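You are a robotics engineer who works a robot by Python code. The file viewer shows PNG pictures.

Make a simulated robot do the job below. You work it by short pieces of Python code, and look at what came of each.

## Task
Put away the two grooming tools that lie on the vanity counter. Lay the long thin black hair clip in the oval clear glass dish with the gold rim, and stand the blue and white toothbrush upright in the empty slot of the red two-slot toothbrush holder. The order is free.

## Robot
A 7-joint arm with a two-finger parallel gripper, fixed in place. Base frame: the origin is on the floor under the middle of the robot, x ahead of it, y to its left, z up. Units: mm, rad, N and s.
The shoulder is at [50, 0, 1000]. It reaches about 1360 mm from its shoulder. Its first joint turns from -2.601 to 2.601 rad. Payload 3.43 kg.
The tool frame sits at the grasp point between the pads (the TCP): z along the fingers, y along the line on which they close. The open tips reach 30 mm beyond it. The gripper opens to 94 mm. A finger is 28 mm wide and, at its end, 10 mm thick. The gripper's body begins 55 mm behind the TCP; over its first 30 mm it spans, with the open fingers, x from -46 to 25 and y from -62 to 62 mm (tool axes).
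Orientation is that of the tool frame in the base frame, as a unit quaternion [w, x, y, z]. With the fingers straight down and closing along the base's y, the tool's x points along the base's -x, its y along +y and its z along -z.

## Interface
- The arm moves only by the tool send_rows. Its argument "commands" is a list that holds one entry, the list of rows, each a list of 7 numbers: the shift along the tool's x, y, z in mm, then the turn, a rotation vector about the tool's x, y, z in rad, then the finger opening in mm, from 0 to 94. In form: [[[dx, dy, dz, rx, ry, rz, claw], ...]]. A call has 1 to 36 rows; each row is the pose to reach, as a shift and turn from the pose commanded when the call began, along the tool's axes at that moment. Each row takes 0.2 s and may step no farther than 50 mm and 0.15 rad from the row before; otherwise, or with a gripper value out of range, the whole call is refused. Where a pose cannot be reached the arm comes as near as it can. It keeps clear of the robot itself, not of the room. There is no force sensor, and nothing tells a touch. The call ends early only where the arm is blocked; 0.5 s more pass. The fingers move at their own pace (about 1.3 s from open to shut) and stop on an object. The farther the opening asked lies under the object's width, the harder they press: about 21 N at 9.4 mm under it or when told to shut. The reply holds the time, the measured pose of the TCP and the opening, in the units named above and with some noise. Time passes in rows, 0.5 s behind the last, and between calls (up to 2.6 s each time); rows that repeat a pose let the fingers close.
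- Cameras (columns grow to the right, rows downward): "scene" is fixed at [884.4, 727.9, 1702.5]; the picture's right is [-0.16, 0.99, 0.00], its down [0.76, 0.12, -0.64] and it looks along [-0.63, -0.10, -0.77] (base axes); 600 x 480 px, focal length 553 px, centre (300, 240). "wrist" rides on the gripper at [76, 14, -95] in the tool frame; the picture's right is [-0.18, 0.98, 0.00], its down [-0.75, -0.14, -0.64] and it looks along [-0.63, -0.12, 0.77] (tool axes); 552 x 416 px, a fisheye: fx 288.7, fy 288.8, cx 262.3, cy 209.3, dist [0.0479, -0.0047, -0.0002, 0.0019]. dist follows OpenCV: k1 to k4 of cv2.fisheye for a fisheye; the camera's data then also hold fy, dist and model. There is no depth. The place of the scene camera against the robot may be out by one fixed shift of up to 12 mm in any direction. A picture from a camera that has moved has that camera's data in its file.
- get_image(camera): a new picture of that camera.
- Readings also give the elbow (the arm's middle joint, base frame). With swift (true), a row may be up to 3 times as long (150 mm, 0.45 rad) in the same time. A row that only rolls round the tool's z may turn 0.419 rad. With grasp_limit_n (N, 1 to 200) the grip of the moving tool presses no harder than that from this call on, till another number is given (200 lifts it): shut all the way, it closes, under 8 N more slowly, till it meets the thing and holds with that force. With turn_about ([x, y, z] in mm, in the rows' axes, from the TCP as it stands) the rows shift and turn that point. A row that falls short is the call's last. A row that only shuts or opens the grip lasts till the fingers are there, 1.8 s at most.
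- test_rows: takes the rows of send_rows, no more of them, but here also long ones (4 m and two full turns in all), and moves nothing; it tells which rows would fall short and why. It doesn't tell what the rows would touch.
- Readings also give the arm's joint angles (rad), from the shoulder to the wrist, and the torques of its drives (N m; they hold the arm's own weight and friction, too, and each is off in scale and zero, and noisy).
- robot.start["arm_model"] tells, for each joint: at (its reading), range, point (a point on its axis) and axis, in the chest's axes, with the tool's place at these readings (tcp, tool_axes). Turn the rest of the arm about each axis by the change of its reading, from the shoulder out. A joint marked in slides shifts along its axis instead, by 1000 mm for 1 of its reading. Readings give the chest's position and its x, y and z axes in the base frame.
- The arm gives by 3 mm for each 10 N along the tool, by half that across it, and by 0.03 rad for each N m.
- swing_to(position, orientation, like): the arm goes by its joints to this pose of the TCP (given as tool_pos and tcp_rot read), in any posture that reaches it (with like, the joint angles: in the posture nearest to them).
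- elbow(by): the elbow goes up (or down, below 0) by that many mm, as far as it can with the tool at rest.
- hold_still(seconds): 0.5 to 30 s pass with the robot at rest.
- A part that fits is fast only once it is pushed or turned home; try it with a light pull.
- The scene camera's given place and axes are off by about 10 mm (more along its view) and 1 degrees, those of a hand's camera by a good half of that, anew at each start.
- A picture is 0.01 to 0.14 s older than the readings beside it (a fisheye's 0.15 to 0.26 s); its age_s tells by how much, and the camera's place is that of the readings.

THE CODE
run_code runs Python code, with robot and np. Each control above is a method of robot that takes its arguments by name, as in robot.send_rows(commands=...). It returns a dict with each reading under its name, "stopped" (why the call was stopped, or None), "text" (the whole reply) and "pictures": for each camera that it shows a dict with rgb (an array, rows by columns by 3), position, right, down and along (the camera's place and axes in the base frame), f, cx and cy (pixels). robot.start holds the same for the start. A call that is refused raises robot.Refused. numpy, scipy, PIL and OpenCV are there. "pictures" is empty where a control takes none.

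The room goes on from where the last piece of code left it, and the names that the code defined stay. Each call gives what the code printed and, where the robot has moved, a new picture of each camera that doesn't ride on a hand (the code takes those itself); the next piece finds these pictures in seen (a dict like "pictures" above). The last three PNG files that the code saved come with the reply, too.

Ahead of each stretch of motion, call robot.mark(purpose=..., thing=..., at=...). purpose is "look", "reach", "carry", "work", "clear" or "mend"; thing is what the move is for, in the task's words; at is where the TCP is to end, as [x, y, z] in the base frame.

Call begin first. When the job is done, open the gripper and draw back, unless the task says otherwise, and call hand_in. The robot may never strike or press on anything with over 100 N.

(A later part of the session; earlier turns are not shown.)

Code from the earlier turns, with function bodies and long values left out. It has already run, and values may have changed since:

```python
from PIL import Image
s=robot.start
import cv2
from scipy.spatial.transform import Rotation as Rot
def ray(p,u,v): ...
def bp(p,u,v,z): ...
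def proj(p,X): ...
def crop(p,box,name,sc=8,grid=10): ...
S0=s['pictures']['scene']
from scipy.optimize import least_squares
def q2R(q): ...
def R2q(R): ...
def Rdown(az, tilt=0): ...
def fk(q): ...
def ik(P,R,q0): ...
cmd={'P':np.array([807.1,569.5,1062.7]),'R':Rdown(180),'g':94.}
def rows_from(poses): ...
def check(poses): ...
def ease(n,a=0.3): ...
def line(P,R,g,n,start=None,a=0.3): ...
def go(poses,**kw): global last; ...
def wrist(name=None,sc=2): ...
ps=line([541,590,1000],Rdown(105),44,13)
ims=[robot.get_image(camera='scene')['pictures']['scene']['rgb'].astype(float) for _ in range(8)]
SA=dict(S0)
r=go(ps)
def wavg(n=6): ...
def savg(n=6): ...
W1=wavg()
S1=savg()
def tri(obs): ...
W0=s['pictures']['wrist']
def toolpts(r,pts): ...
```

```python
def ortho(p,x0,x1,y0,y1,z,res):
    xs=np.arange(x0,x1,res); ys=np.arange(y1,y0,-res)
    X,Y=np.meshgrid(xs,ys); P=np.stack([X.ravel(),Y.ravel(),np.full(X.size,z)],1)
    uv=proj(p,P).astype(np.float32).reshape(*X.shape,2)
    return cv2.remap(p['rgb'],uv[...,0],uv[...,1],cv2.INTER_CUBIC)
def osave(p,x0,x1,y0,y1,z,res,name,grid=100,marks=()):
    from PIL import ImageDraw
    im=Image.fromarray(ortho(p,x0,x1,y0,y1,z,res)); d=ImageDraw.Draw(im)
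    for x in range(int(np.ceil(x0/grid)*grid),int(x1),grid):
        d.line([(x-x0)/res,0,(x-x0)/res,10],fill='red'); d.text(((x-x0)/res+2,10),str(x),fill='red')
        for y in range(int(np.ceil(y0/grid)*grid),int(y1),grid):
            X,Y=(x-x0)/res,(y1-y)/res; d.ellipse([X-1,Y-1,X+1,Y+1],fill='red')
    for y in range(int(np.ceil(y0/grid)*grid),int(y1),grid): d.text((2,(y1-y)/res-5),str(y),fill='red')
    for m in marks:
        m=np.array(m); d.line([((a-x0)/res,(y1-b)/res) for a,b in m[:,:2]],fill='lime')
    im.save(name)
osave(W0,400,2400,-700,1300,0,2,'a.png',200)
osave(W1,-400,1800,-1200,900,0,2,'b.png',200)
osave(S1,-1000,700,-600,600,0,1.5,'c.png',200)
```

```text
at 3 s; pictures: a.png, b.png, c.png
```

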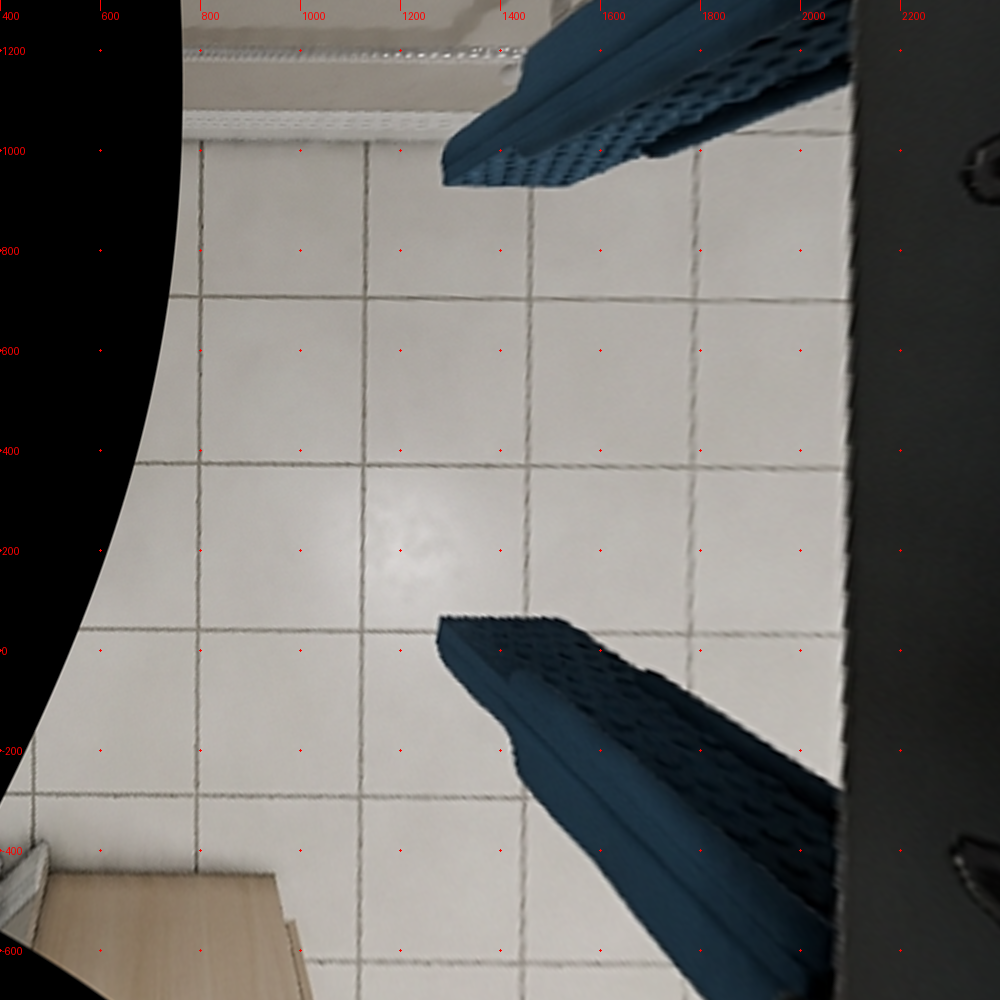

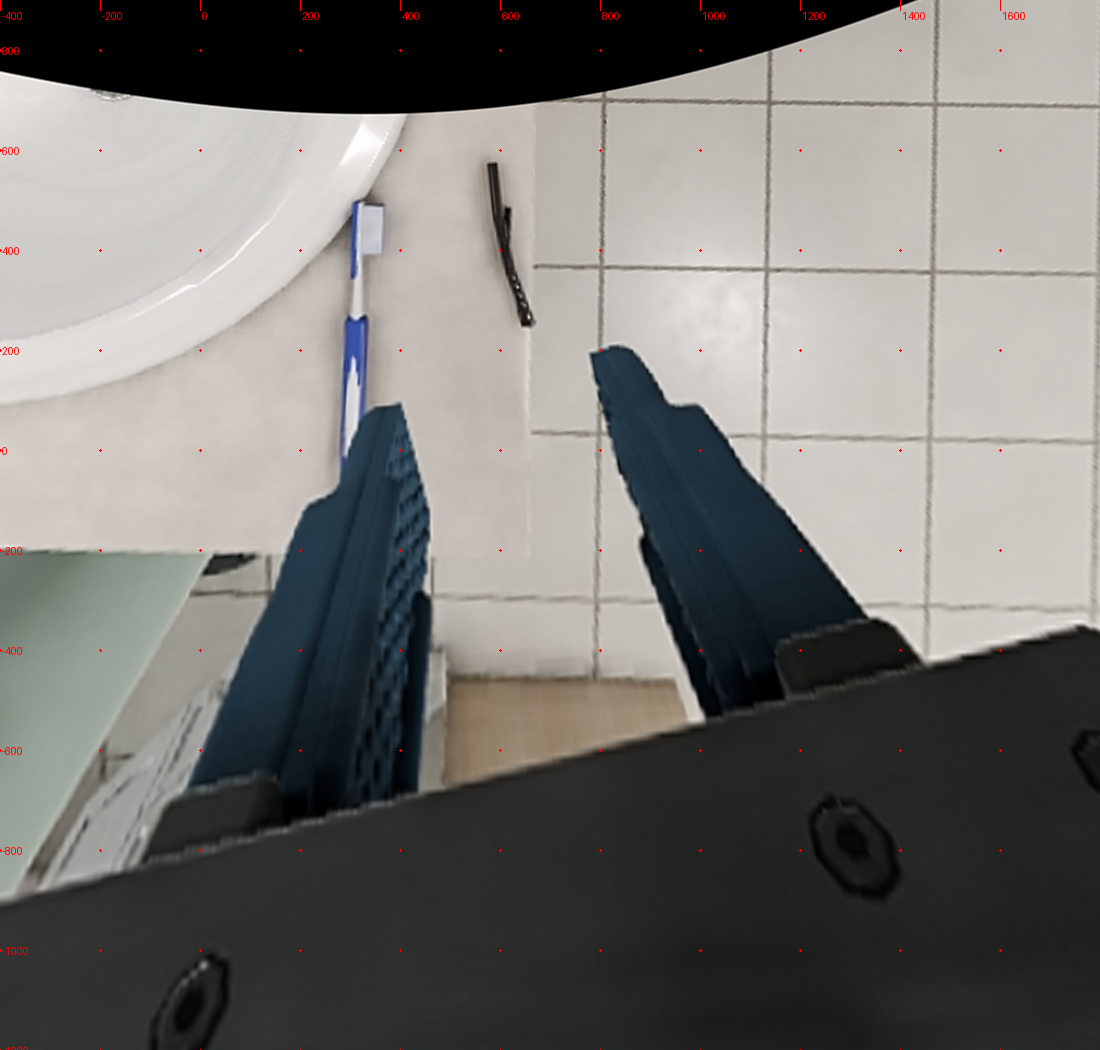

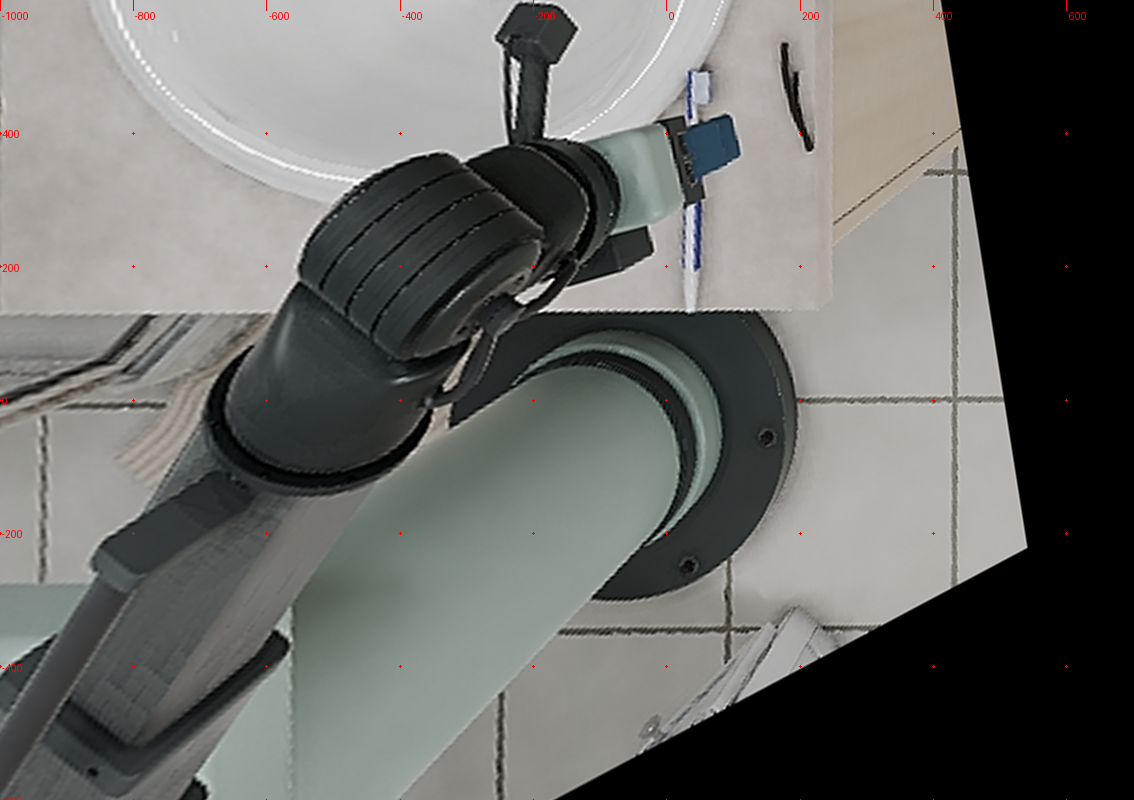

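```python
# nominal mount
Rt=q2R(s['tcp_rot']); 
def mount_of(W,rr):
    R=q2R(rr['tcp_rot']); C=np.stack([W['right'],W['down'],W['along']],1)
    return R.T@(W['position']-np.array(rr['tool_pos'])), R.T@C
m0=mount_of(W0,s); m1=mount_of(W1,r); print(m0[0],m1[0]); print(np.round(m0[1],4)); print(np.round(m1[1],4))
def orthon(C): u,_,v=np.linalg.svd(C); return u@v
MP=(m0[0]+m1[0])/2; MR=orthon((m0[1]+m1[1])/2)
def toolpose(W):
    C=orthon(np.stack([W['right'],W['down'],W['along']],1)); R=C@MR.T; return W['position']-R@MP,R
def cam(p,x):
    q=dict(p); C=orthon(np.stack([p['right'],p['down'],p['along']],1))
    if p.get('model')=='fisheye':
        T,R=toolpose(p); q['position']=T+R@(MP+x[6:9]); C=C@Rot.from_rotvec(x[9:12]).as_matrix()
    else:
        q['position']=p['position']+x[0:3]; C=C@Rot.from_rotvec(x[3:6]).as_matrix()
    q['right'],q['down'],q['along']=C.T; return q
V={'S':SA,'W0':W0,'W1':W1}
grid=[]
for (px,py),(i,j) in zip([(201,297),(365,298),(530,299),(694,299),(199,464),(364,465),(528,466),(692,467),(198,630),(362,631),(690,634),(34,794),(197,795),(360,797),(524,798),(359,962),(522,963)],
   [(0,2),(1,2),(2,2),(3,2),(0,1),(1,1),(2,1),(3,1),(0,0),(1,0),(3,0),(-1,-1),(0,-1),(1,-1),(2,-1),(1,-2),(2,-2)]):
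    grid.append(('W0',proj(W0,[400+2*px,1300-2*py,0])[0],i,j))
for (px,py),(i,j) in zip([(604,101),(769,102),(935,104),(602,267),(767,270),(933,272),(765,435),(930,438),(597,600),(927,606),(432,598)],[(0,2),(1,2),(2,2),(0,1),(1,1),(2,1),(1,0),(2,0),(0,-1),(2,-1),(-1,-1)]):
    grid.append(('W1',proj(W1,[-400+2*px,900-2*py,0])[0],i,j))
for (px,py),(i,j) in zip([(955,172),(954,399),(728,629),(42,407)],[(-1,1),(-1,0),(-2,-1),(-5,0)]):
    grid.append(('S',proj(S1,[-1000+1.5*px,600-1.5*py,0])[0],i,j))
known=[] # view, world pt, uv, sigma
def addtool(view,W,tp,uv,sg):
    T,R=toolpose(W); known.append((view,T+R@np.array(tp,float),np.array(uv,float),sg))
addtool('W0',W0,[14,-47,30],(175.3,153.7),1.5);addtool('W0',W0,[-14,-47,30],(190.3,194.5),2.5);addtool('W0',W0,[14,47,30],(362.7,124.2),1.5);addtool('W0',W0,[-14,47,30],(362,171),2.5)
addtool('W1',W1,[14,-22,30],(221,144.5),1.5);addtool('W1',W1,[-14,-22,30],(233.5,188),2.5);addtool('W1',W1,[14,22,30],(313,130),1.5)
addtool('S',W1,[14,30,30],(248.5,372.5),1.2);addtool('S',W1,[-14,30,30],(228.7,374.3),1.2)
tie={'clipA':{'S':(223.5,404.7),'W1':(284.5,114.5)},'clipB':{'S':(275.5,400.3),'W1':(275,30)},'clipC':{'S':(261.3,403.3),'W1':(281.3,55)},
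 'tbblue':{'S':(238,355.8),'W1':(199,105.5)},'tbtip':{'S':(271,360),'W1':(199,47)},'tbV':{'S':(227.5,353),'W1':(198.2,123)},'corner':{'S':(152,396),'W1':(274.5,204.5)}}
def BA(verbose=True):
    names=list(tie)
    X0=[tri([(V[v],*uv) for v,uv in tie[n].items()])[0] for n in names]
    wv=[v for v in V if v!='S']
    def cams(x):
        C={v:cam(V[v],x) for v in V}
        e=x[16+3*len(names):].reshape(-1,6)
        for v,d in zip(wv,e):
            C[v]['position']=C[v]['position']+d[:3]; dR=Rot.from_rotvec(d[3:]).as_matrix()
            for k in('right','down','along'): C[v][k]=dR@C[v][k]
        return C,e
    def f(x):
        C,e=cams(x)
        res=[x[0:3]/14,x[3:6]/0.015,x[6:9]/4,x[9:12]/0.008,[x[15]/0.003],(e[:,:3]/0.3).ravel(),(e[:,3:]/0.0012).ravel()]
        c,sn=np.cos(x[15]),np.sin(x[15])
        for v,uv,i,j in grid:
            P=[x[12]+x[14]*(i*c-j*sn),x[13]+x[14]*(i*sn+j*c),0]; res.append((proj(C[v],P)[0]-uv)/0.6)
        for v,P,uv,sg in known: res.append((proj(C[v] if v=='S' else cam(V[v],x),P)[0]-uv)/sg)
        for k,n in enumerate(names):
            for v,uv in tie[n].items(): res.append((proj(C[v],x[16+3*k:19+3*k])[0]-uv)/0.8)
        return np.concatenate(res)
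    x=np.r_[np.zeros(12),800,40,333,0,np.ravel(X0),np.zeros(6*len(wv))]
    o=least_squares(f,x,x_scale='jac',loss='soft_l1'); x=o.x
    sd=np.sqrt(np.diag(np.linalg.inv(o.jac.T@o.jac)))
    PT={n:x[16+3*k:19+3*k] for k,n in enumerate(names)}
    C,_=cams(x)
    if verbose:
        print('cost',round(o.cost,1),'n',len(o.fun)); print('scene',np.round(x[:3],1),np.round(x[3:6],4),'wrist',np.round(x[6:9],1),np.round(sd[6:9],1),np.round(x[9:12],4),'grid',np.round(x[12:16],3))
        for k,n in enumerate(names): print(n,np.round(PT[n],1),np.round(sd[16+3*k:19+3*k],1),{v:np.round(proj(C[v],PT[n])[0]-uv,1).tolist() for v,uv in tie[n].items()})
        print([np.round(proj(C[v],P)[0]-uv,1).tolist() for v,P,uv,sg in known])
    return x,PT,C
XC,PT,C=BA()
```

```text
[ 76.68924681  14.5        -94.54681075] [ 76.47015171  13.90608629 -94.01524696]
[[-1.845e-01 -7.521e-01 -6.327e-01]
 [ 9.828e-01 -1.408e-01 -1.192e-01]
 [ 5.000e-04 -6.439e-01  7.651e-01]]
[[-0.1845 -0.754  -0.6304]
 [ 0.9829 -0.1408 -0.1191]
 [ 0.001  -0.6416  0.767 ]]
cost 24.3 n 135
scene [  3.6   0.2 -10.2] [-0.0178  0.0089 -0.003 ] wrist [-2.5 -5.2 -2.4] [0.7 0.6 1.2] [ 0.0007  0.0048 -0.0087] grid [799.568  33.616 332.082  -0.   ]
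clipA [560.7 558.8 818.4] [0.9 1.5 3.7] {'S': [-0.1, -0.1], 'W1': [0.0, -0.1]}
clipB [541.9 641.5 822.9] [0.8 1.  4.3] {'S': [-0.1, -0.0], 'W1': [0.0, -0.1]}
clipC [550.1 619.2 822. ] [0.8 1.1 4.1] {'S': [-0.3, -0.1], 'W1': [0.0, -0.2]}
tbblue [475.3 564.4 825.5] [1.8 2.1 5.9] {'S': [0.1, 0.1], 'W1': [-0.0, 0.1]}
tbtip [476.4 622.7 830.3] [2.  1.4 7.3] {'S': [0.3, 0.1], 'W1': [-0.0, 0.2]}
tbV [474.5 546.3 827.7] [1.8 2.3 5.6] {'S': [0.3, 0.4], 'W1': [-0.2, 0.2]}
corner [564.  438.8 815.5] [1.2 2.2 3.2] {'S': [0.1, 0.2], 'W1': [-0.1, 0.1]}
[[0.1, -0.7], [2.0, 1.4], [-0.1, -0.3], [-0.1, 0.9], [0.9, -0.2], [1.3, 1.7], [-1.3, 0.4], [0.1, -0.7], [-0.2, -0.5]]
at 3 s; pictures: none, as the robot has not moved
```

```python
osave(C['W1'],440,600,520,680,822,0.2,'a.png',20)
osave(C['S'],380,620,760,1040,842,0.3,'b.png',20)
osave(C['S'],-150,650,380,1080,817,0.8,'c.png',50)
```

```text
at 3 s; pictures: a.png, b.png, c.png
```

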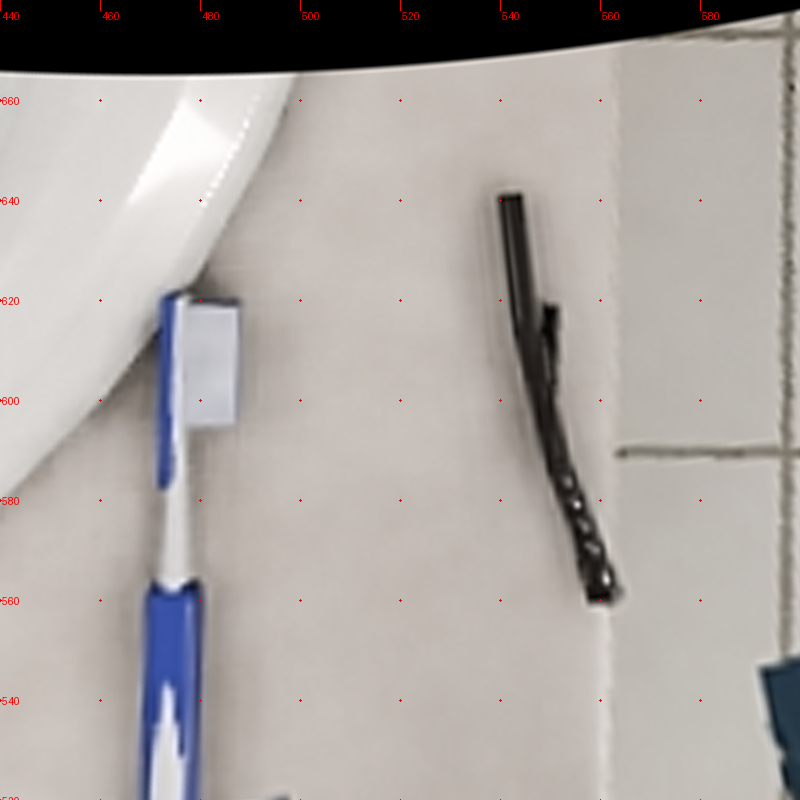

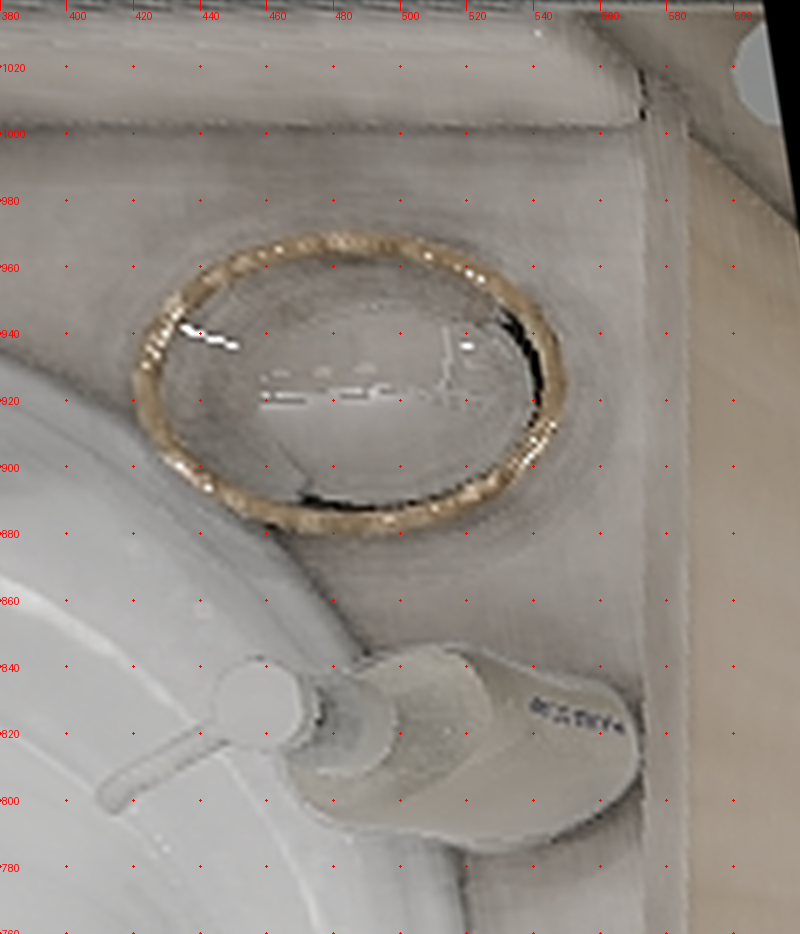

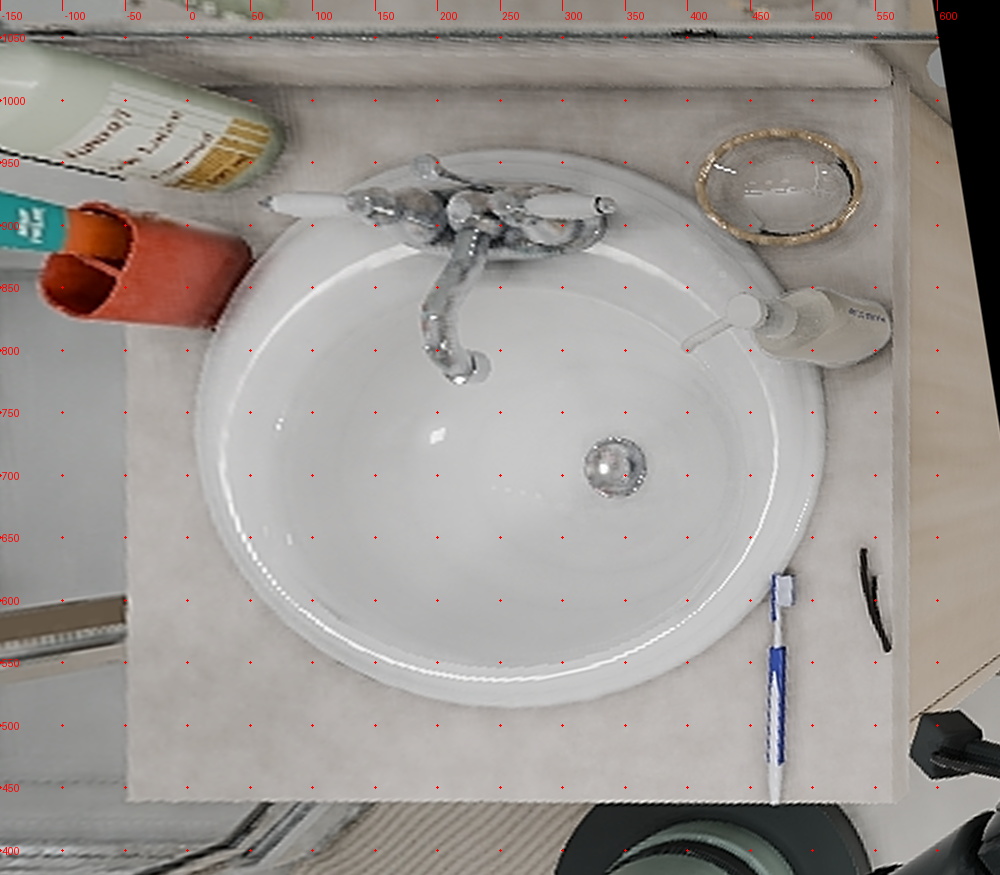

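```python
robot.mark(purpose='reach',thing='long thin black hair clip',at=[548.5,598,882])
ps=line([548.5,598,882],Rdown(102.5),28,6); print(check(ps))
r=go(ps)
W2=wavg(); S2=savg()
Image.fromarray(W2['rgb']).resize((1104,832),Image.LANCZOS).save('w.png')
C2=cam(W2,XC)
print({n:np.round(proj(C2,PT[n])[0],1).tolist() for n in PT})
crop(W2,(230,40,330,220),'a.png',sc=7)
crop(W2,(100,70,200,270),'b.png',sc=6)
```

```text
(6, np.float64(28.2), 0.01)
clock: 5.1
tool_pos: [550.0, 598.4, 881.3]
tcp_rot: [-0.001, 0.626, 0.78, 0.002]
gripper_width: 32.0
joint angles: [-0.874, 1.676, 0.117, 0.166, 0.0, -1.672, 2.229]
joint torques: [-1.2, 27.14, 4.03, 2.29, 0.56, 0.36, 0.49]
elbow: [484.2, 518.8, 1070.7]
joints allow a turn about the tool's z of: [0.698, -5.236]
chest position: [-0.4, 0.1, 1000.1]
chest axes: [[1.0, 0.0, 0.0], [0.0, 1.0, 0.0], [0.0, 0.0, 1.0]]
err pos [ 1.5  0.4 -0.7] rot [ 0.0044 -0.0009  0.    ] stopped None
{'clipA': [282.2, 186.2], 'clipB': [259.2, 62.7], 'clipC': [272.3, 102.1], 'tbblue': [156.0, 182.0], 'tbtip': [139.8, 101.1], 'tbV': [158.7, 205.0], 'corner': [274.5, 285.7]}
at 5 s; pictures: scene, w.png, a.png, b.png
```

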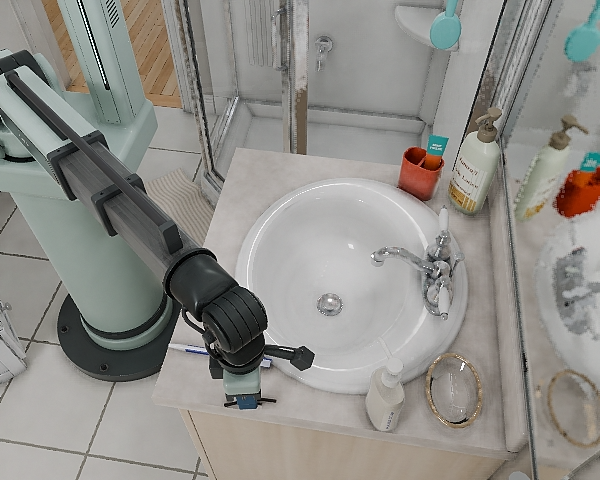

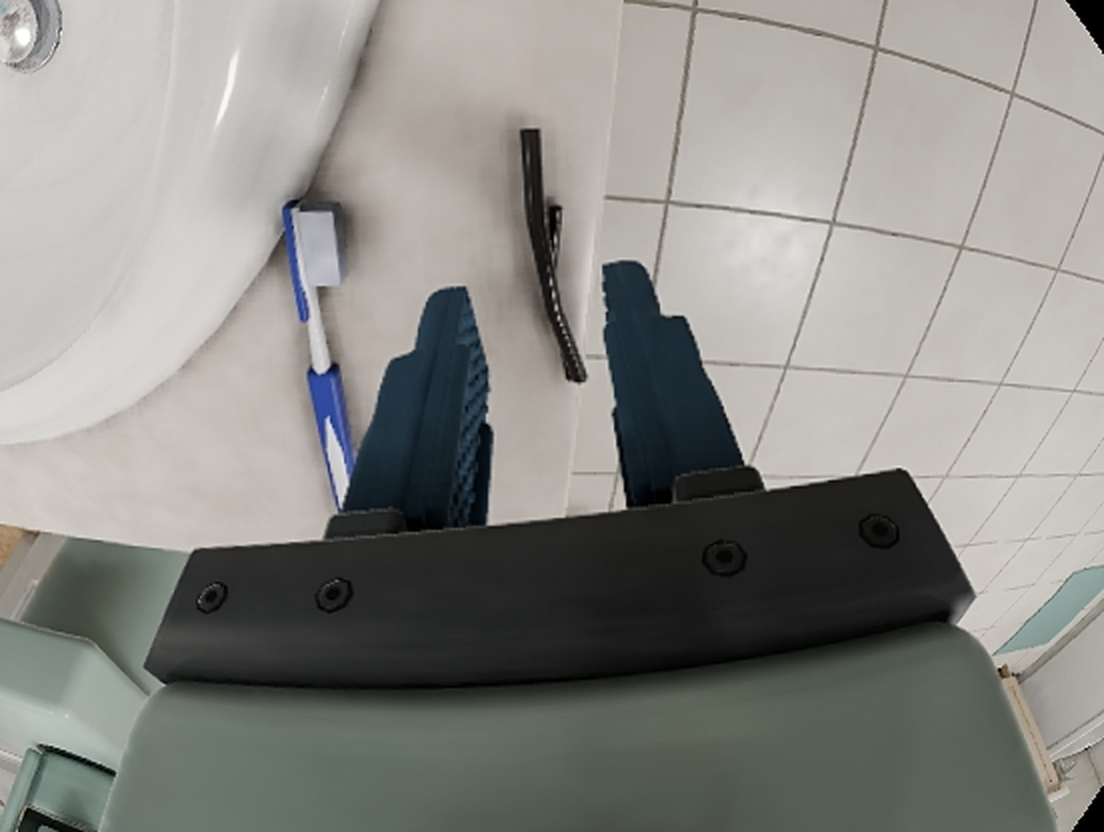

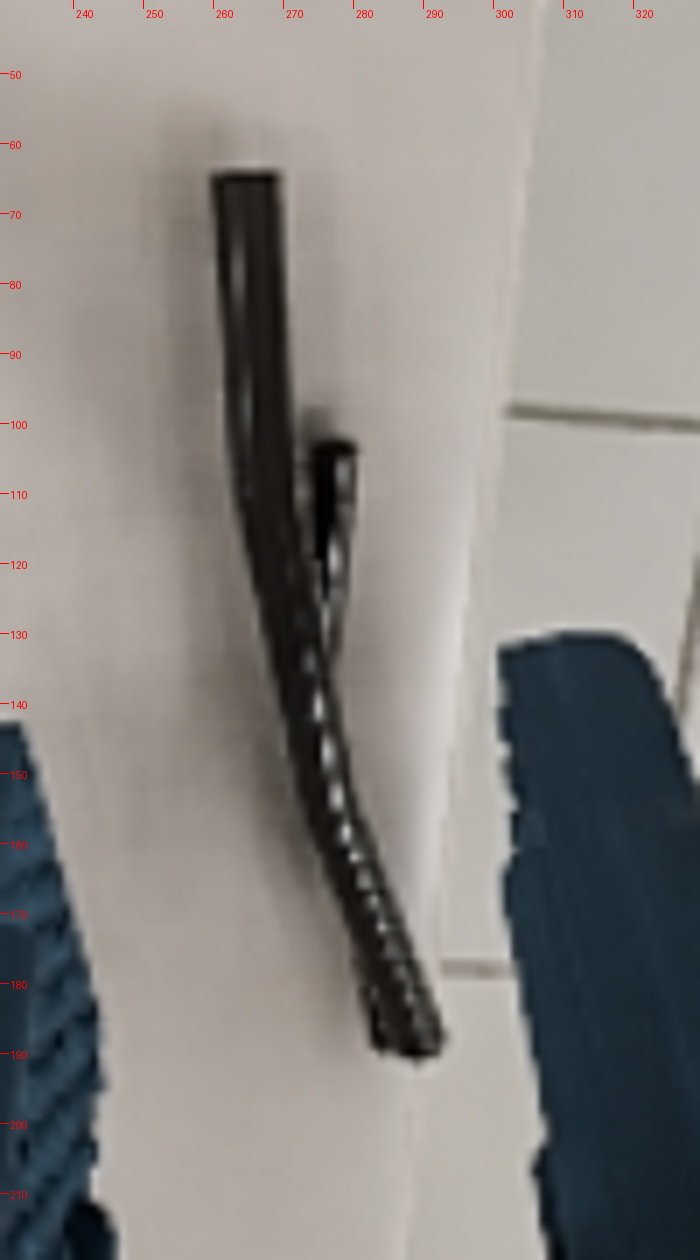

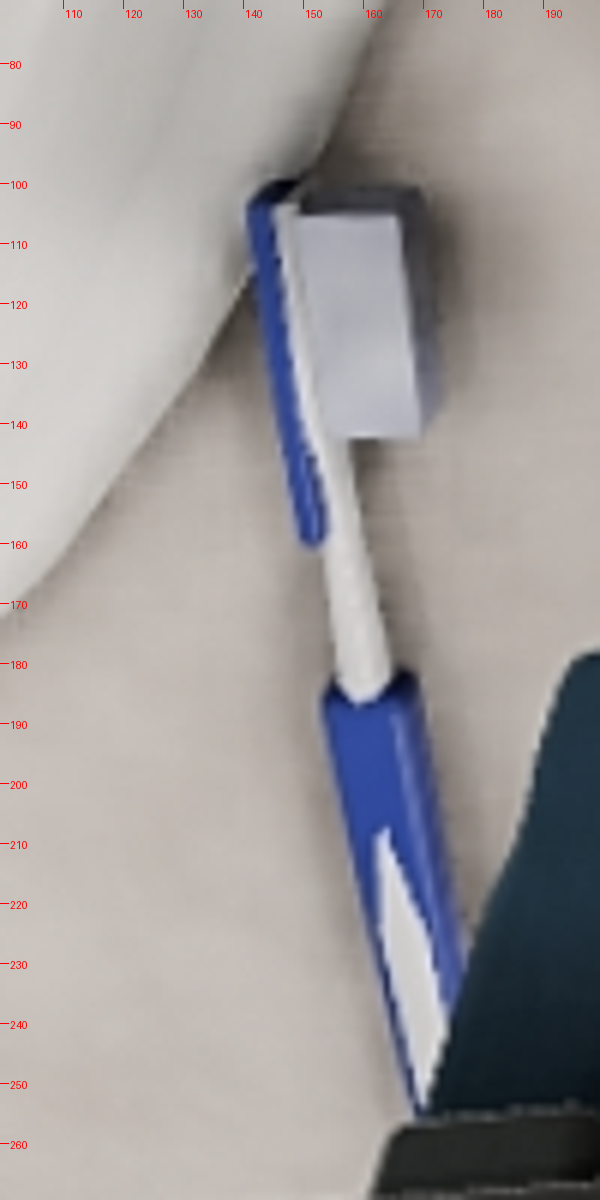

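```python
for _ in range(3):
    p=wrist(); print(p['position'],p['along'])
print(toolpose(W1)[0],toolpose(W2)[0])
osave(W2,400,1800,-700,800,0,1.5,'a.png',200)
crop(S2,(200,360,300,430),'b.png',sc=10)
```

```text
[546.6 675.7 978. ] [ 0.0229 -0.6391 -0.7687]
[546.6 675.7 978. ] [ 0.0229 -0.6391 -0.7687]
[546.6 675.7 978. ] [ 0.0229 -0.6391 -0.7687]
[540.31224999 590.25325278 999.82003277] [549.6167988  598.2687862  883.39347153]
at 5 s; pictures: a.png, b.png
```

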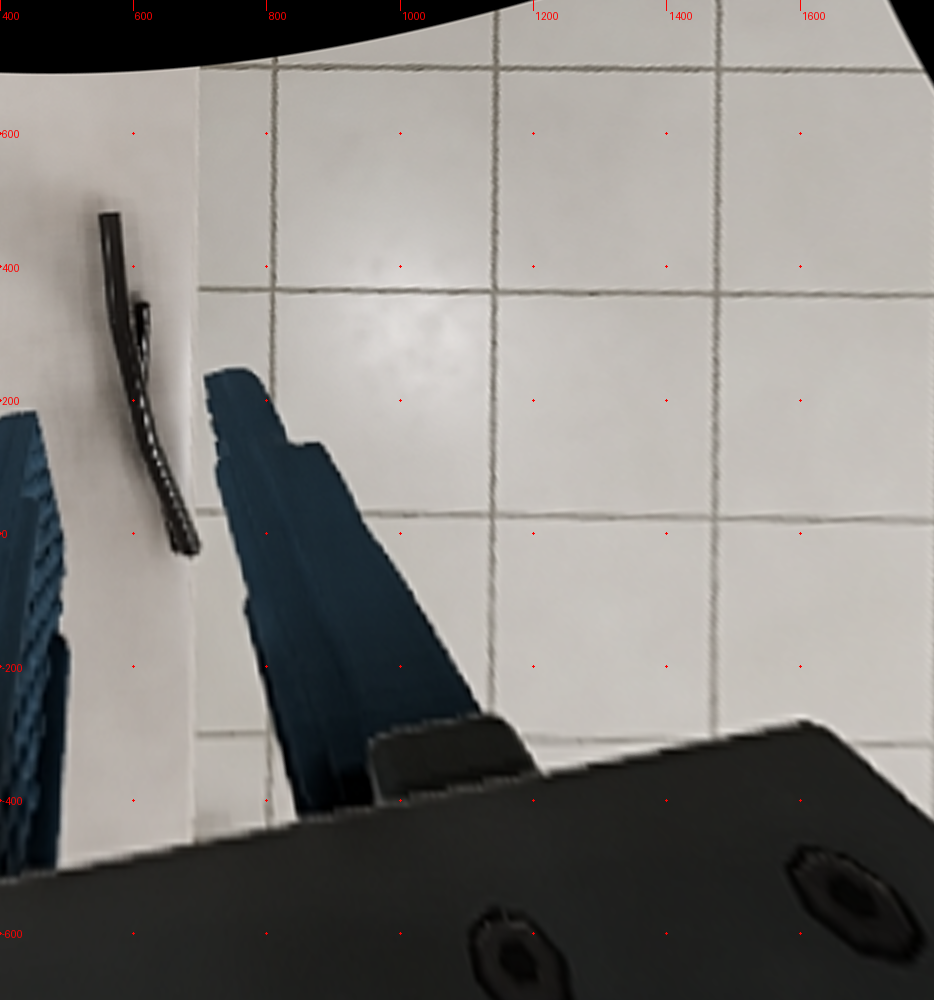

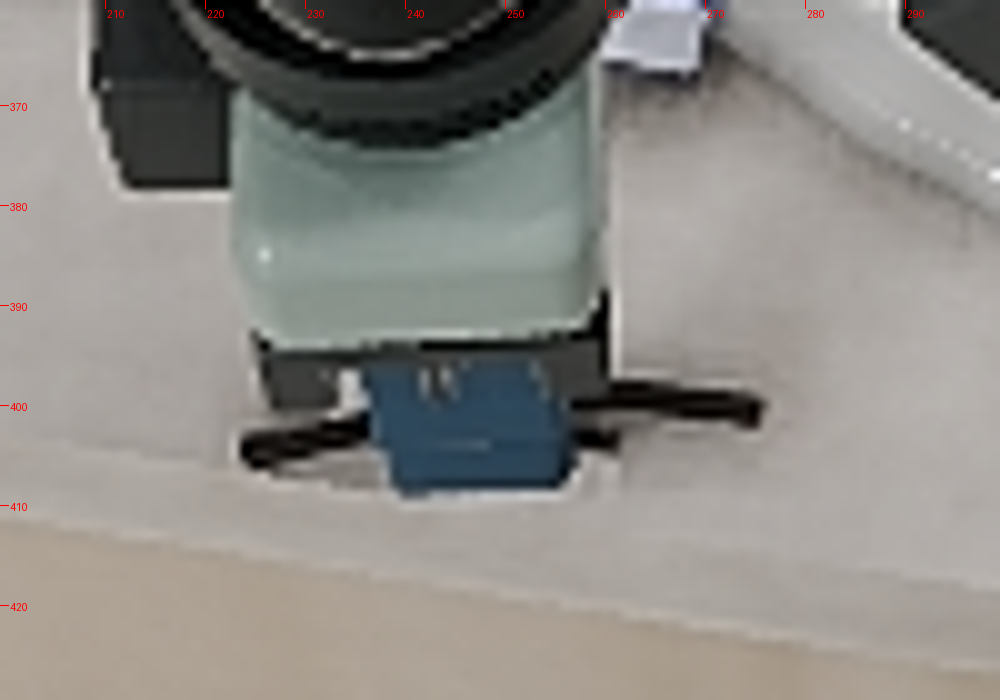

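```python
def blend(W,rr,P,R):
    T,Rw=toolpose(W)
    Tm=(T+np.array(rr['tool_pos'])+np.array(P))/3; Rm=orthon(Rw+q2R(rr['tcp_rot'])+R)
    q=dict(W); q['position']=Tm+Rm@MP; q['right'],q['down'],q['along']=(Rm@MR).T; return q
W2raw=W2
for (px,py),(i,j) in zip([(275,67),(496,68),(718,70),(273,290),(494,292),(716,294),(493,515),(715,518),(714,741),(270,734)],[(0,2),(1,2),(2,2),(0,1),(1,1),(2,1),(1,0),(2,0),(2,-1),(0,-1)]):
    grid.append(('W2',proj(W2raw,[400+1.5*px,800-1.5*py,0])[0],i,j))
W2=blend(W2raw,r,cmd['P'],cmd['R']); V['W2']=W2
tie['clipA']['W2']=(288,190); tie['clipB']['W2']=(264.6,64.3); tie['clipC']['W2']=(277.3,102.5)
tie['tbblue']['W2']=(160.7,183); tie['tbV']['W2']=(163.7,207); tie['tbtip']['W2']=(145,100.5)
tie['brisA']={'W1':(213,50.3),'W2':(165.3,105.3)}; tie['brisB']={'W1':(211.6,74.7),'W2':(169.3,142)}
tie['brisA0']={'W2':(170.5,102),'S':(269,367.5)}
del tie['brisA0']
tie['tbback']={'W1':(196.7,87),'W2':(151.5,160.5),'S':(250,356.3)}
addtool('W2',W2,[14,-16,30],(232.7,142.7),1.5);addtool('W2',W2,[14,16,30],(300.7,132),1.5)
addtool('S',W2,[14,24,30],(256.8,407.8),1.2);addtool('S',W2,[-14,24,30],(238.7,409),1.2)
import inspect
def BA(verbose=True,sp=0.6,sr=0.003):
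    names=list(tie)
    X0=[tri([(V[v],*uv) for v,uv in tie[n].items()])[0] for n in names]
    wv=[v for v in V if v!='S']
    def cams(x):
        C={v:cam(V[v],x) for v in V}
        e=x[16+3*len(names):].reshape(-1,6)
        for v,d in zip(wv,e):
            T,_=toolpose(V[v]); dR=Rot.from_rotvec(d[3:]).as_matrix()
            C[v]['position']=T+dR@(C[v]['position']-T)+d[:3]
            for k in('right','down','along'): C[v][k]=dR@C[v][k]
        return C,e
    def f(x):
        C,e=cams(x)
        res=[x[0:3]/14,x[3:6]/0.015,x[6:9]/4,x[9:12]/0.008,[x[15]/0.003],(e[:,:3]/sp).ravel(),(e[:,3:]/sr).ravel()]
        c,sn=np.cos(x[15]),np.sin(x[15])
        for v,uv,i,j in grid:
            P=[x[12]+x[14]*(i*c-j*sn),x[13]+x[14]*(i*sn+j*c),0]; res.append((proj(C[v],P)[0]-uv)/0.5)
        for v,P,uv,sg in known: res.append((proj(C[v] if v=='S' else cam(V[v],x),P)[0]-uv)/sg)
        for k,n in enumerate(names):
            for v,uv in tie[n].items(): res.append((proj(C[v],x[16+3*k:19+3*k])[0]-uv)/0.7)
        return np.concatenate(res)
    x=np.r_[np.zeros(12),800,40,333,0,np.ravel(X0),np.zeros(6*len(wv))]
    o=least_squares(f,x,x_scale='jac',loss='soft_l1'); x=o.x
    sd=np.sqrt(np.diag(np.linalg.inv(o.jac.T@o.jac)))
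    PT={n:x[16+3*k:19+3*k] for k,n in enumerate(names)}
    C,e=cams(x)
    if verbose:
        print('cost',round(o.cost,1),'n',len(o.fun)); print('scene',np.round(x[:3],1),np.round(x[3:6],4),'wrist',np.round(x[6:9],1),np.round(sd[6:9],1),np.round(x[9:12],4),'grid',np.round(x[12:16],3))
        for k,n in enumerate(names): print(n,np.round(PT[n],1),np.round(sd[16+3*k:19+3*k],1),{v:np.round(proj(C[v],PT[n])[0]-uv,1).tolist() for v,uv in tie[n].items()})
        print([np.round(proj(C[v] if v=='S' else cam(V[v],x),P)[0]-uv,1).tolist() for v,P,uv,sg in known])
        print({v:np.round(d,4).tolist() for v,d in zip(wv,e)})
    return x,PT,C
XC,PT,C=BA()
osave(C['W2'],450,590,520,660,823,0.16,'a.png',10)
```

```text
cost 39.7 n 195
scene [ 3.6 -1.1 -8.7] [-0.019   0.01   -0.0033] wrist [-2.6 -5.4 -2.3] [0.7 0.5 1.1] [ 0.0011  0.0052 -0.0071] grid [ 8.01648e+02  3.45940e+01  3.32308e+02 -1.00000e-03]
clipA [561.6 559.2 821.1] [0.9 1.3 2.3] {'S': [0.1, -0.4], 'W1': [0.7, 0.6], 'W2': [-0.2, -0.3]}
clipB [542.3 641.3 823. ] [0.8 0.8 3.3] {'S': [-0.2, -0.2], 'W1': [-0.0, 0.2], 'W2': [0.0, -0.2]}
clipC [550.4 619.1 820.6] [0.8 1.  2.8] {'S': [-0.2, 0.1], 'W1': [-0.1, -0.4], 'W2': [0.0, 0.2]}
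tbblue [475.7 563.8 824. ] [1.2 1.4 2.5] {'S': [-0.1, 0.4], 'W1': [0.2, 0.1], 'W2': [-0.3, -0.0]}
tbtip [475.9 622.1 826.4] [1.4 1.1 3.4] {'S': [0.2, 0.6], 'W1': [-0.1, -0.0], 'W2': [-0.0, 0.1]}
tbV [475.5 545.9 827.5] [1.2 1.5 2.4] {'S': [0.1, 0.6], 'W1': [0.4, 0.4], 'W2': [-0.5, -0.1]}
corner [564.6 438.5 815.2] [1.2 2.1 2.9] {'S': [0.2, 0.3], 'W1': [-0.2, 0.2]}
brisA [489.3 620.4 830.9] [1.3 1.2 3.7] {'W1': [-0.2, -0.2], 'W2': [0.1, 0.1]}
brisB [488.4 597.2 829.7] [1.2 1.5 3.3] {'W1': [-0.2, -0.1], 'W2': [0.1, 0.1]}
tbback [474.8 584.6 829.5] [1.3 1.3 2.7] {'W1': [0.3, -0.0], 'W2': [-0.1, -0.1], 'S': [-0.3, -0.3]}
[[-0.1, -0.4], [1.8, 1.8], [-0.1, -0.2], [-0.2, 1.1], [1.1, -0.2], [1.7, 1.7], [-1.0, 0.2], [0.4, -0.8], [0.2, -0.7], [1.3, -0.5], [-1.2, -0.1], [-0.3, -0.6], [-0.1, -0.7]]
{'W0': [-0.105, 0.012, 0.1526, -0.0007, -0.0032, -0.001], 'W1': [0.3147, -0.118, 0.0789, 0.001, -0.0003, 0.0036], 'W2': [-2.1483, 0.0958, -0.0778, 0.0027, 0.0002, -0.0005]}
at 5 s; pictures: a.png
```

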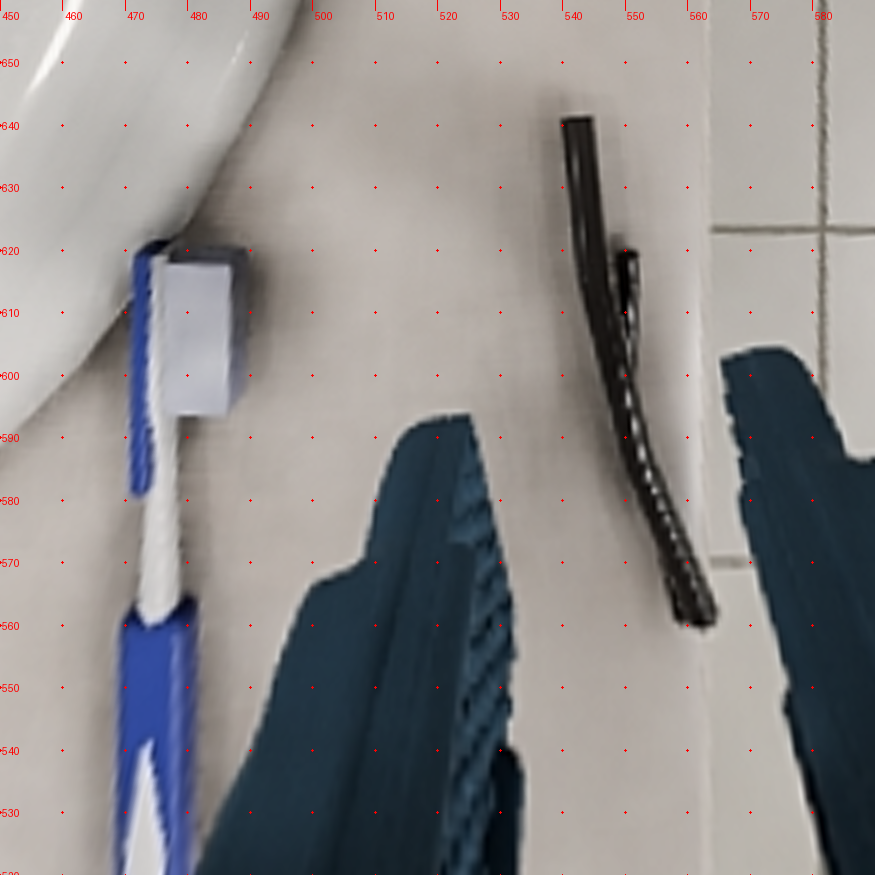

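```python
robot.mark(purpose='reach',thing='long thin black hair clip',at=[550.5,598.3,847])
ps=line([550.5,598.3,847],Rdown(102.5),21,4); 
ps=[(P,R,21.) for P,R,g in ps]
ps+= [(ps[-1][0],ps[-1][1],0.)]
print(check(ps))
r=go(ps,grasp_limit_n=15)
W3=wavg(); S3=savg()
Image.fromarray(W3['rgb']).resize((1104,832),Image.LANCZOS).save('w.png')
crop(W3,(210,70,340,250),'a.png',sc=6)
crop(S3,(200,370,300,440),'b.png',sc=10)
```

```text
(5, np.float64(12.3), 0)
clock: 7.4
tool_pos: [549.5, 597.4, 849.9]
tcp_rot: [-0.001, 0.627, 0.779, 0.001]
gripper_width: 10.4
joint angles: [-0.874, 1.635, 0.115, 0.166, 0.0, -1.634, 2.229]
joint torques: [-0.66, 22.39, 2.72, 1.74, 0.23, 0.32, 0.44]
elbow: [486.6, 521.6, 1045.2]
joints allow a turn about the tool's z of: [0.698, -5.236]
chest position: [-0.5, 0.0, 1000.1]
chest axes: [[1.0, 0.0, 0.0002], [0.0, 1.0, 0.0002], [-0.0002, -0.0002, 1.0]]
err pos [-1.  -0.9  2.9] rot [ 0.0028  0.0003 -0.0028] stopped None
at 7 s; pictures: scene, w.png, a.png, b.png
```

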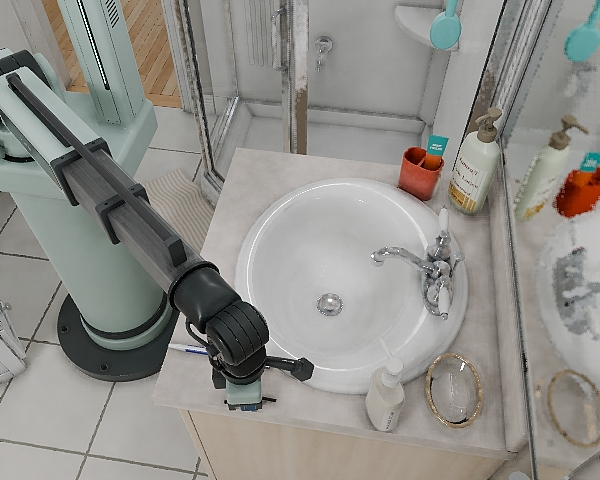

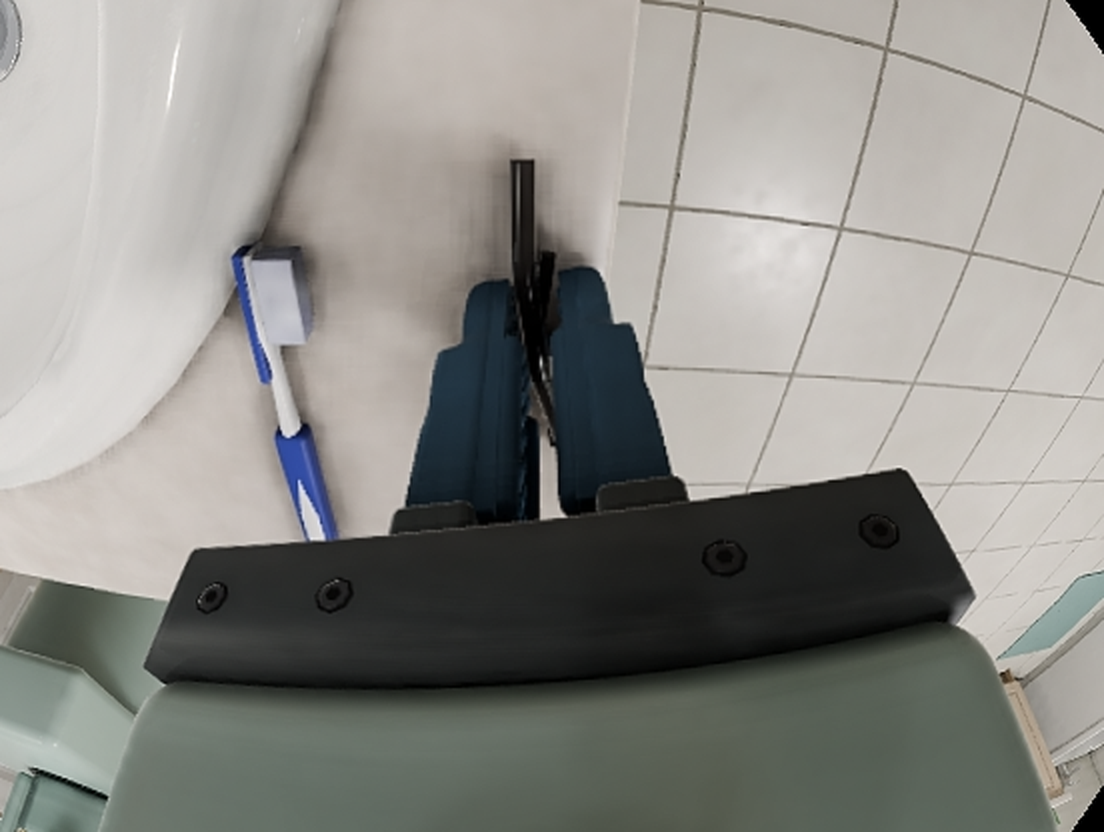

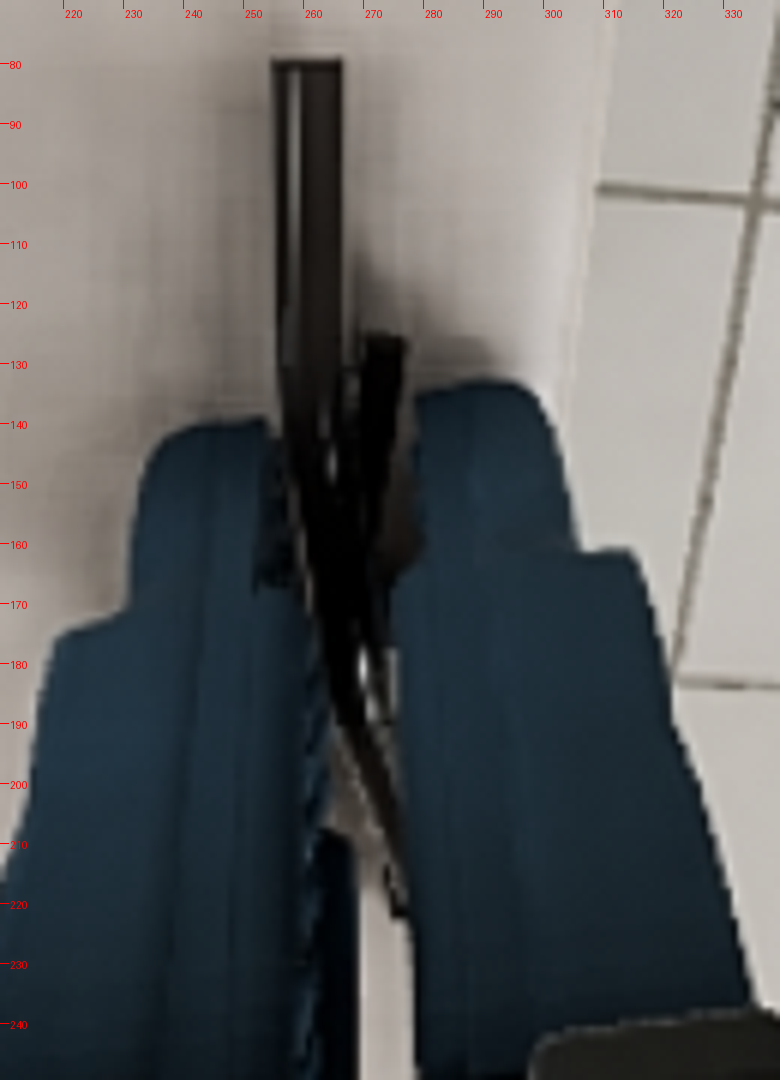

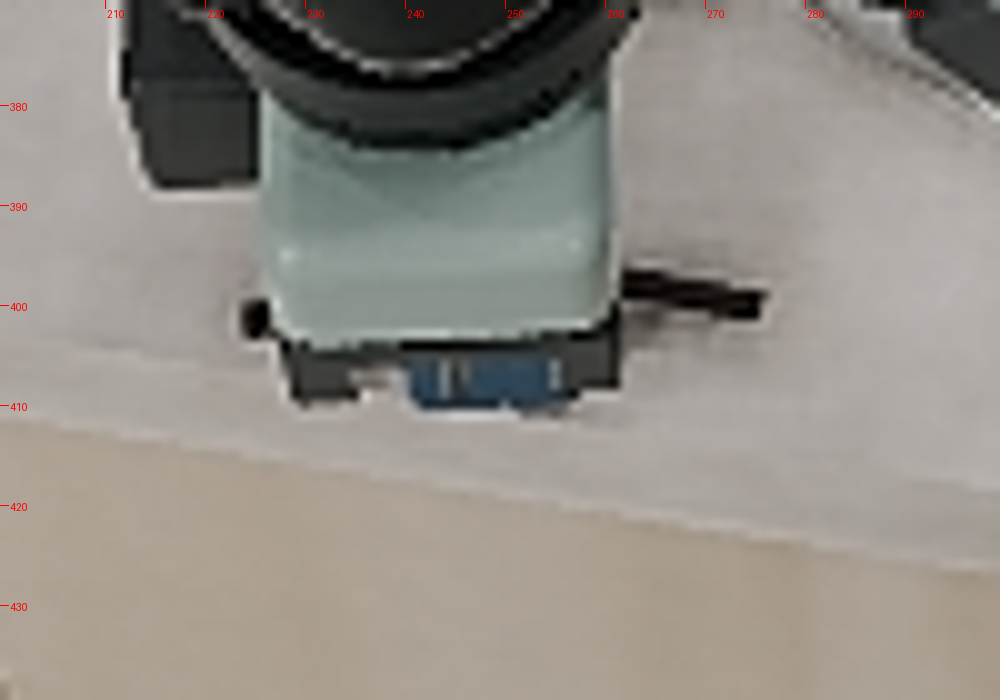

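```python
W3b=blend(W3,r,[549.8,597.8,849.7],cmd['R'])
def toolcam(x):
    C_=MR@Rot.from_rotvec(x[9:12]).as_matrix(); p=dict(W0); p['position']=MP+x[6:9]; p['right'],p['down'],p['along']=C_.T; return p
TC=toolcam(XC)
for n,uv,z in(('B',(260.7,79.5),23),('C',(273.5,125.5),26),('A',(279,222),24),('mid',(265,165),24)): print(n,np.round(bp(TC,*uv,z),1))
print('clip ends in scene',bp(C['S'],223.8,401.3,824),bp(C['S'],275.7,399.8,824))
from scipy.interpolate import BSpline
def spline(ctrl,n,a=0.25,k=3):
    ctrl=np.array(ctrl,float); m=len(ctrl); k=min(k,m-1)
    kn=np.r_[np.zeros(k),np.linspace(0,1,m-k+1),np.ones(k)]
    u=np.linspace(0,1,2000); P=BSpline(kn,ctrl,k)(u); L=np.r_[0,np.cumsum(np.linalg.norm(np.diff(P,axis=0),axis=1))]
    t=ease(n,a); return np.stack([np.interp(t*L[-1],L,P[:,i]) for i in range(3)],1),t
def sm(t,a,b):
    x=np.clip((t-a)/(b-a),0,1); return x*x*(3-2*x)
# dish rim in mirror
crop(SA,(520,350,600,460),'a.png',sc=8)
for z in (835,845,855): print(z,np.round(bp(C['S'],453.5,390,z),1))
```

```text
B [43.9  2.6 23. ]
C [21.   4.4 26. ]
A [-36.2  -1.4  24. ]
mid [ 2.1 -2.8 24. ]
clip ends in scene [557.75643779 558.88514131 824.        ] [542.02660941 641.8399045  824.        ]
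835 [484.5 927.  835. ]
845 [489.2 924.7 845. ]
855 [493.9 922.4 855. ]
at 7 s; pictures: a.png
```

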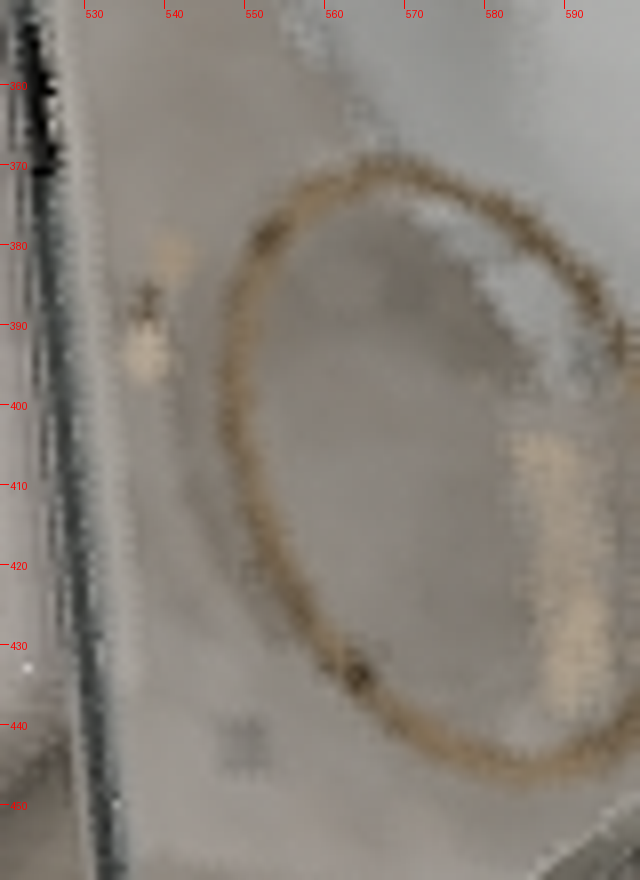

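```python
P0=cmd['P'].copy()
Ps,t=spline([P0,P0+[0,0,70],[505,650,1030],[462,780,1075],[484,915,1045],[490,925,1000],[490,925,955]],19,a=0.2)
ps=[(P,Rdown(102.5+(182-102.5)*sm(tt,0.06,0.9)),0.) for P,tt in zip(Ps,t)]
print(check(ps)); print(np.round(Ps).tolist())
print(robot.test_rows(commands=[rows_from(ps)])['text'])
assert check(ps)[1]<50 and check(ps)[2]<0.15
robot.mark(purpose='carry',thing='long thin black hair clip',at=[490,925,955])
r=go(ps)
W4raw=wavg(); S4=savg(); W4=blend(W4raw,r,cmd['P'],cmd['R'])
Image.fromarray(W4['rgb']).resize((1104,832),Image.LANCZOS).save('w.png')
Image.fromarray(S4['rgb']).resize((1200,960),Image.LANCZOS).save('s.png')
```

```text
(19, np.float64(35.4), 0.162)
[[550.0, 598.0, 852.0], [550.0, 599.0, 866.0], [548.0, 601.0, 889.0], [542.0, 608.0, 920.0], [533.0, 620.0, 952.0], [522.0, 636.0, 981.0], [510.0, 657.0, 1007.0], [498.0, 682.0, 1029.0], [487.0, 711.0, 1046.0], [478.0, 743.0, 1057.0], [473.0, 778.0, 1062.0], [472.0, 813.0, 1062.0], [474.0, 848.0, 1057.0], [479.0, 881.0, 1046.0], [485.0, 910.0, 1026.0], [489.0, 922.0, 997.0], [490.0, 925.0, 974.0], [490.0, 925.0, 960.0], [490.0, 925.0, 955.0]]
every row is in reach
Traceback (most recent call last):
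  File "code15", line 7, in <module>
    assert check(ps)[1]<50 and check(ps)[2]<0.15
           ^^^^^^^^^^^^^^^^^^^^^^^^^^^^^^^^^^^^^
AssertionError
at 7 s; pictures: scene
```

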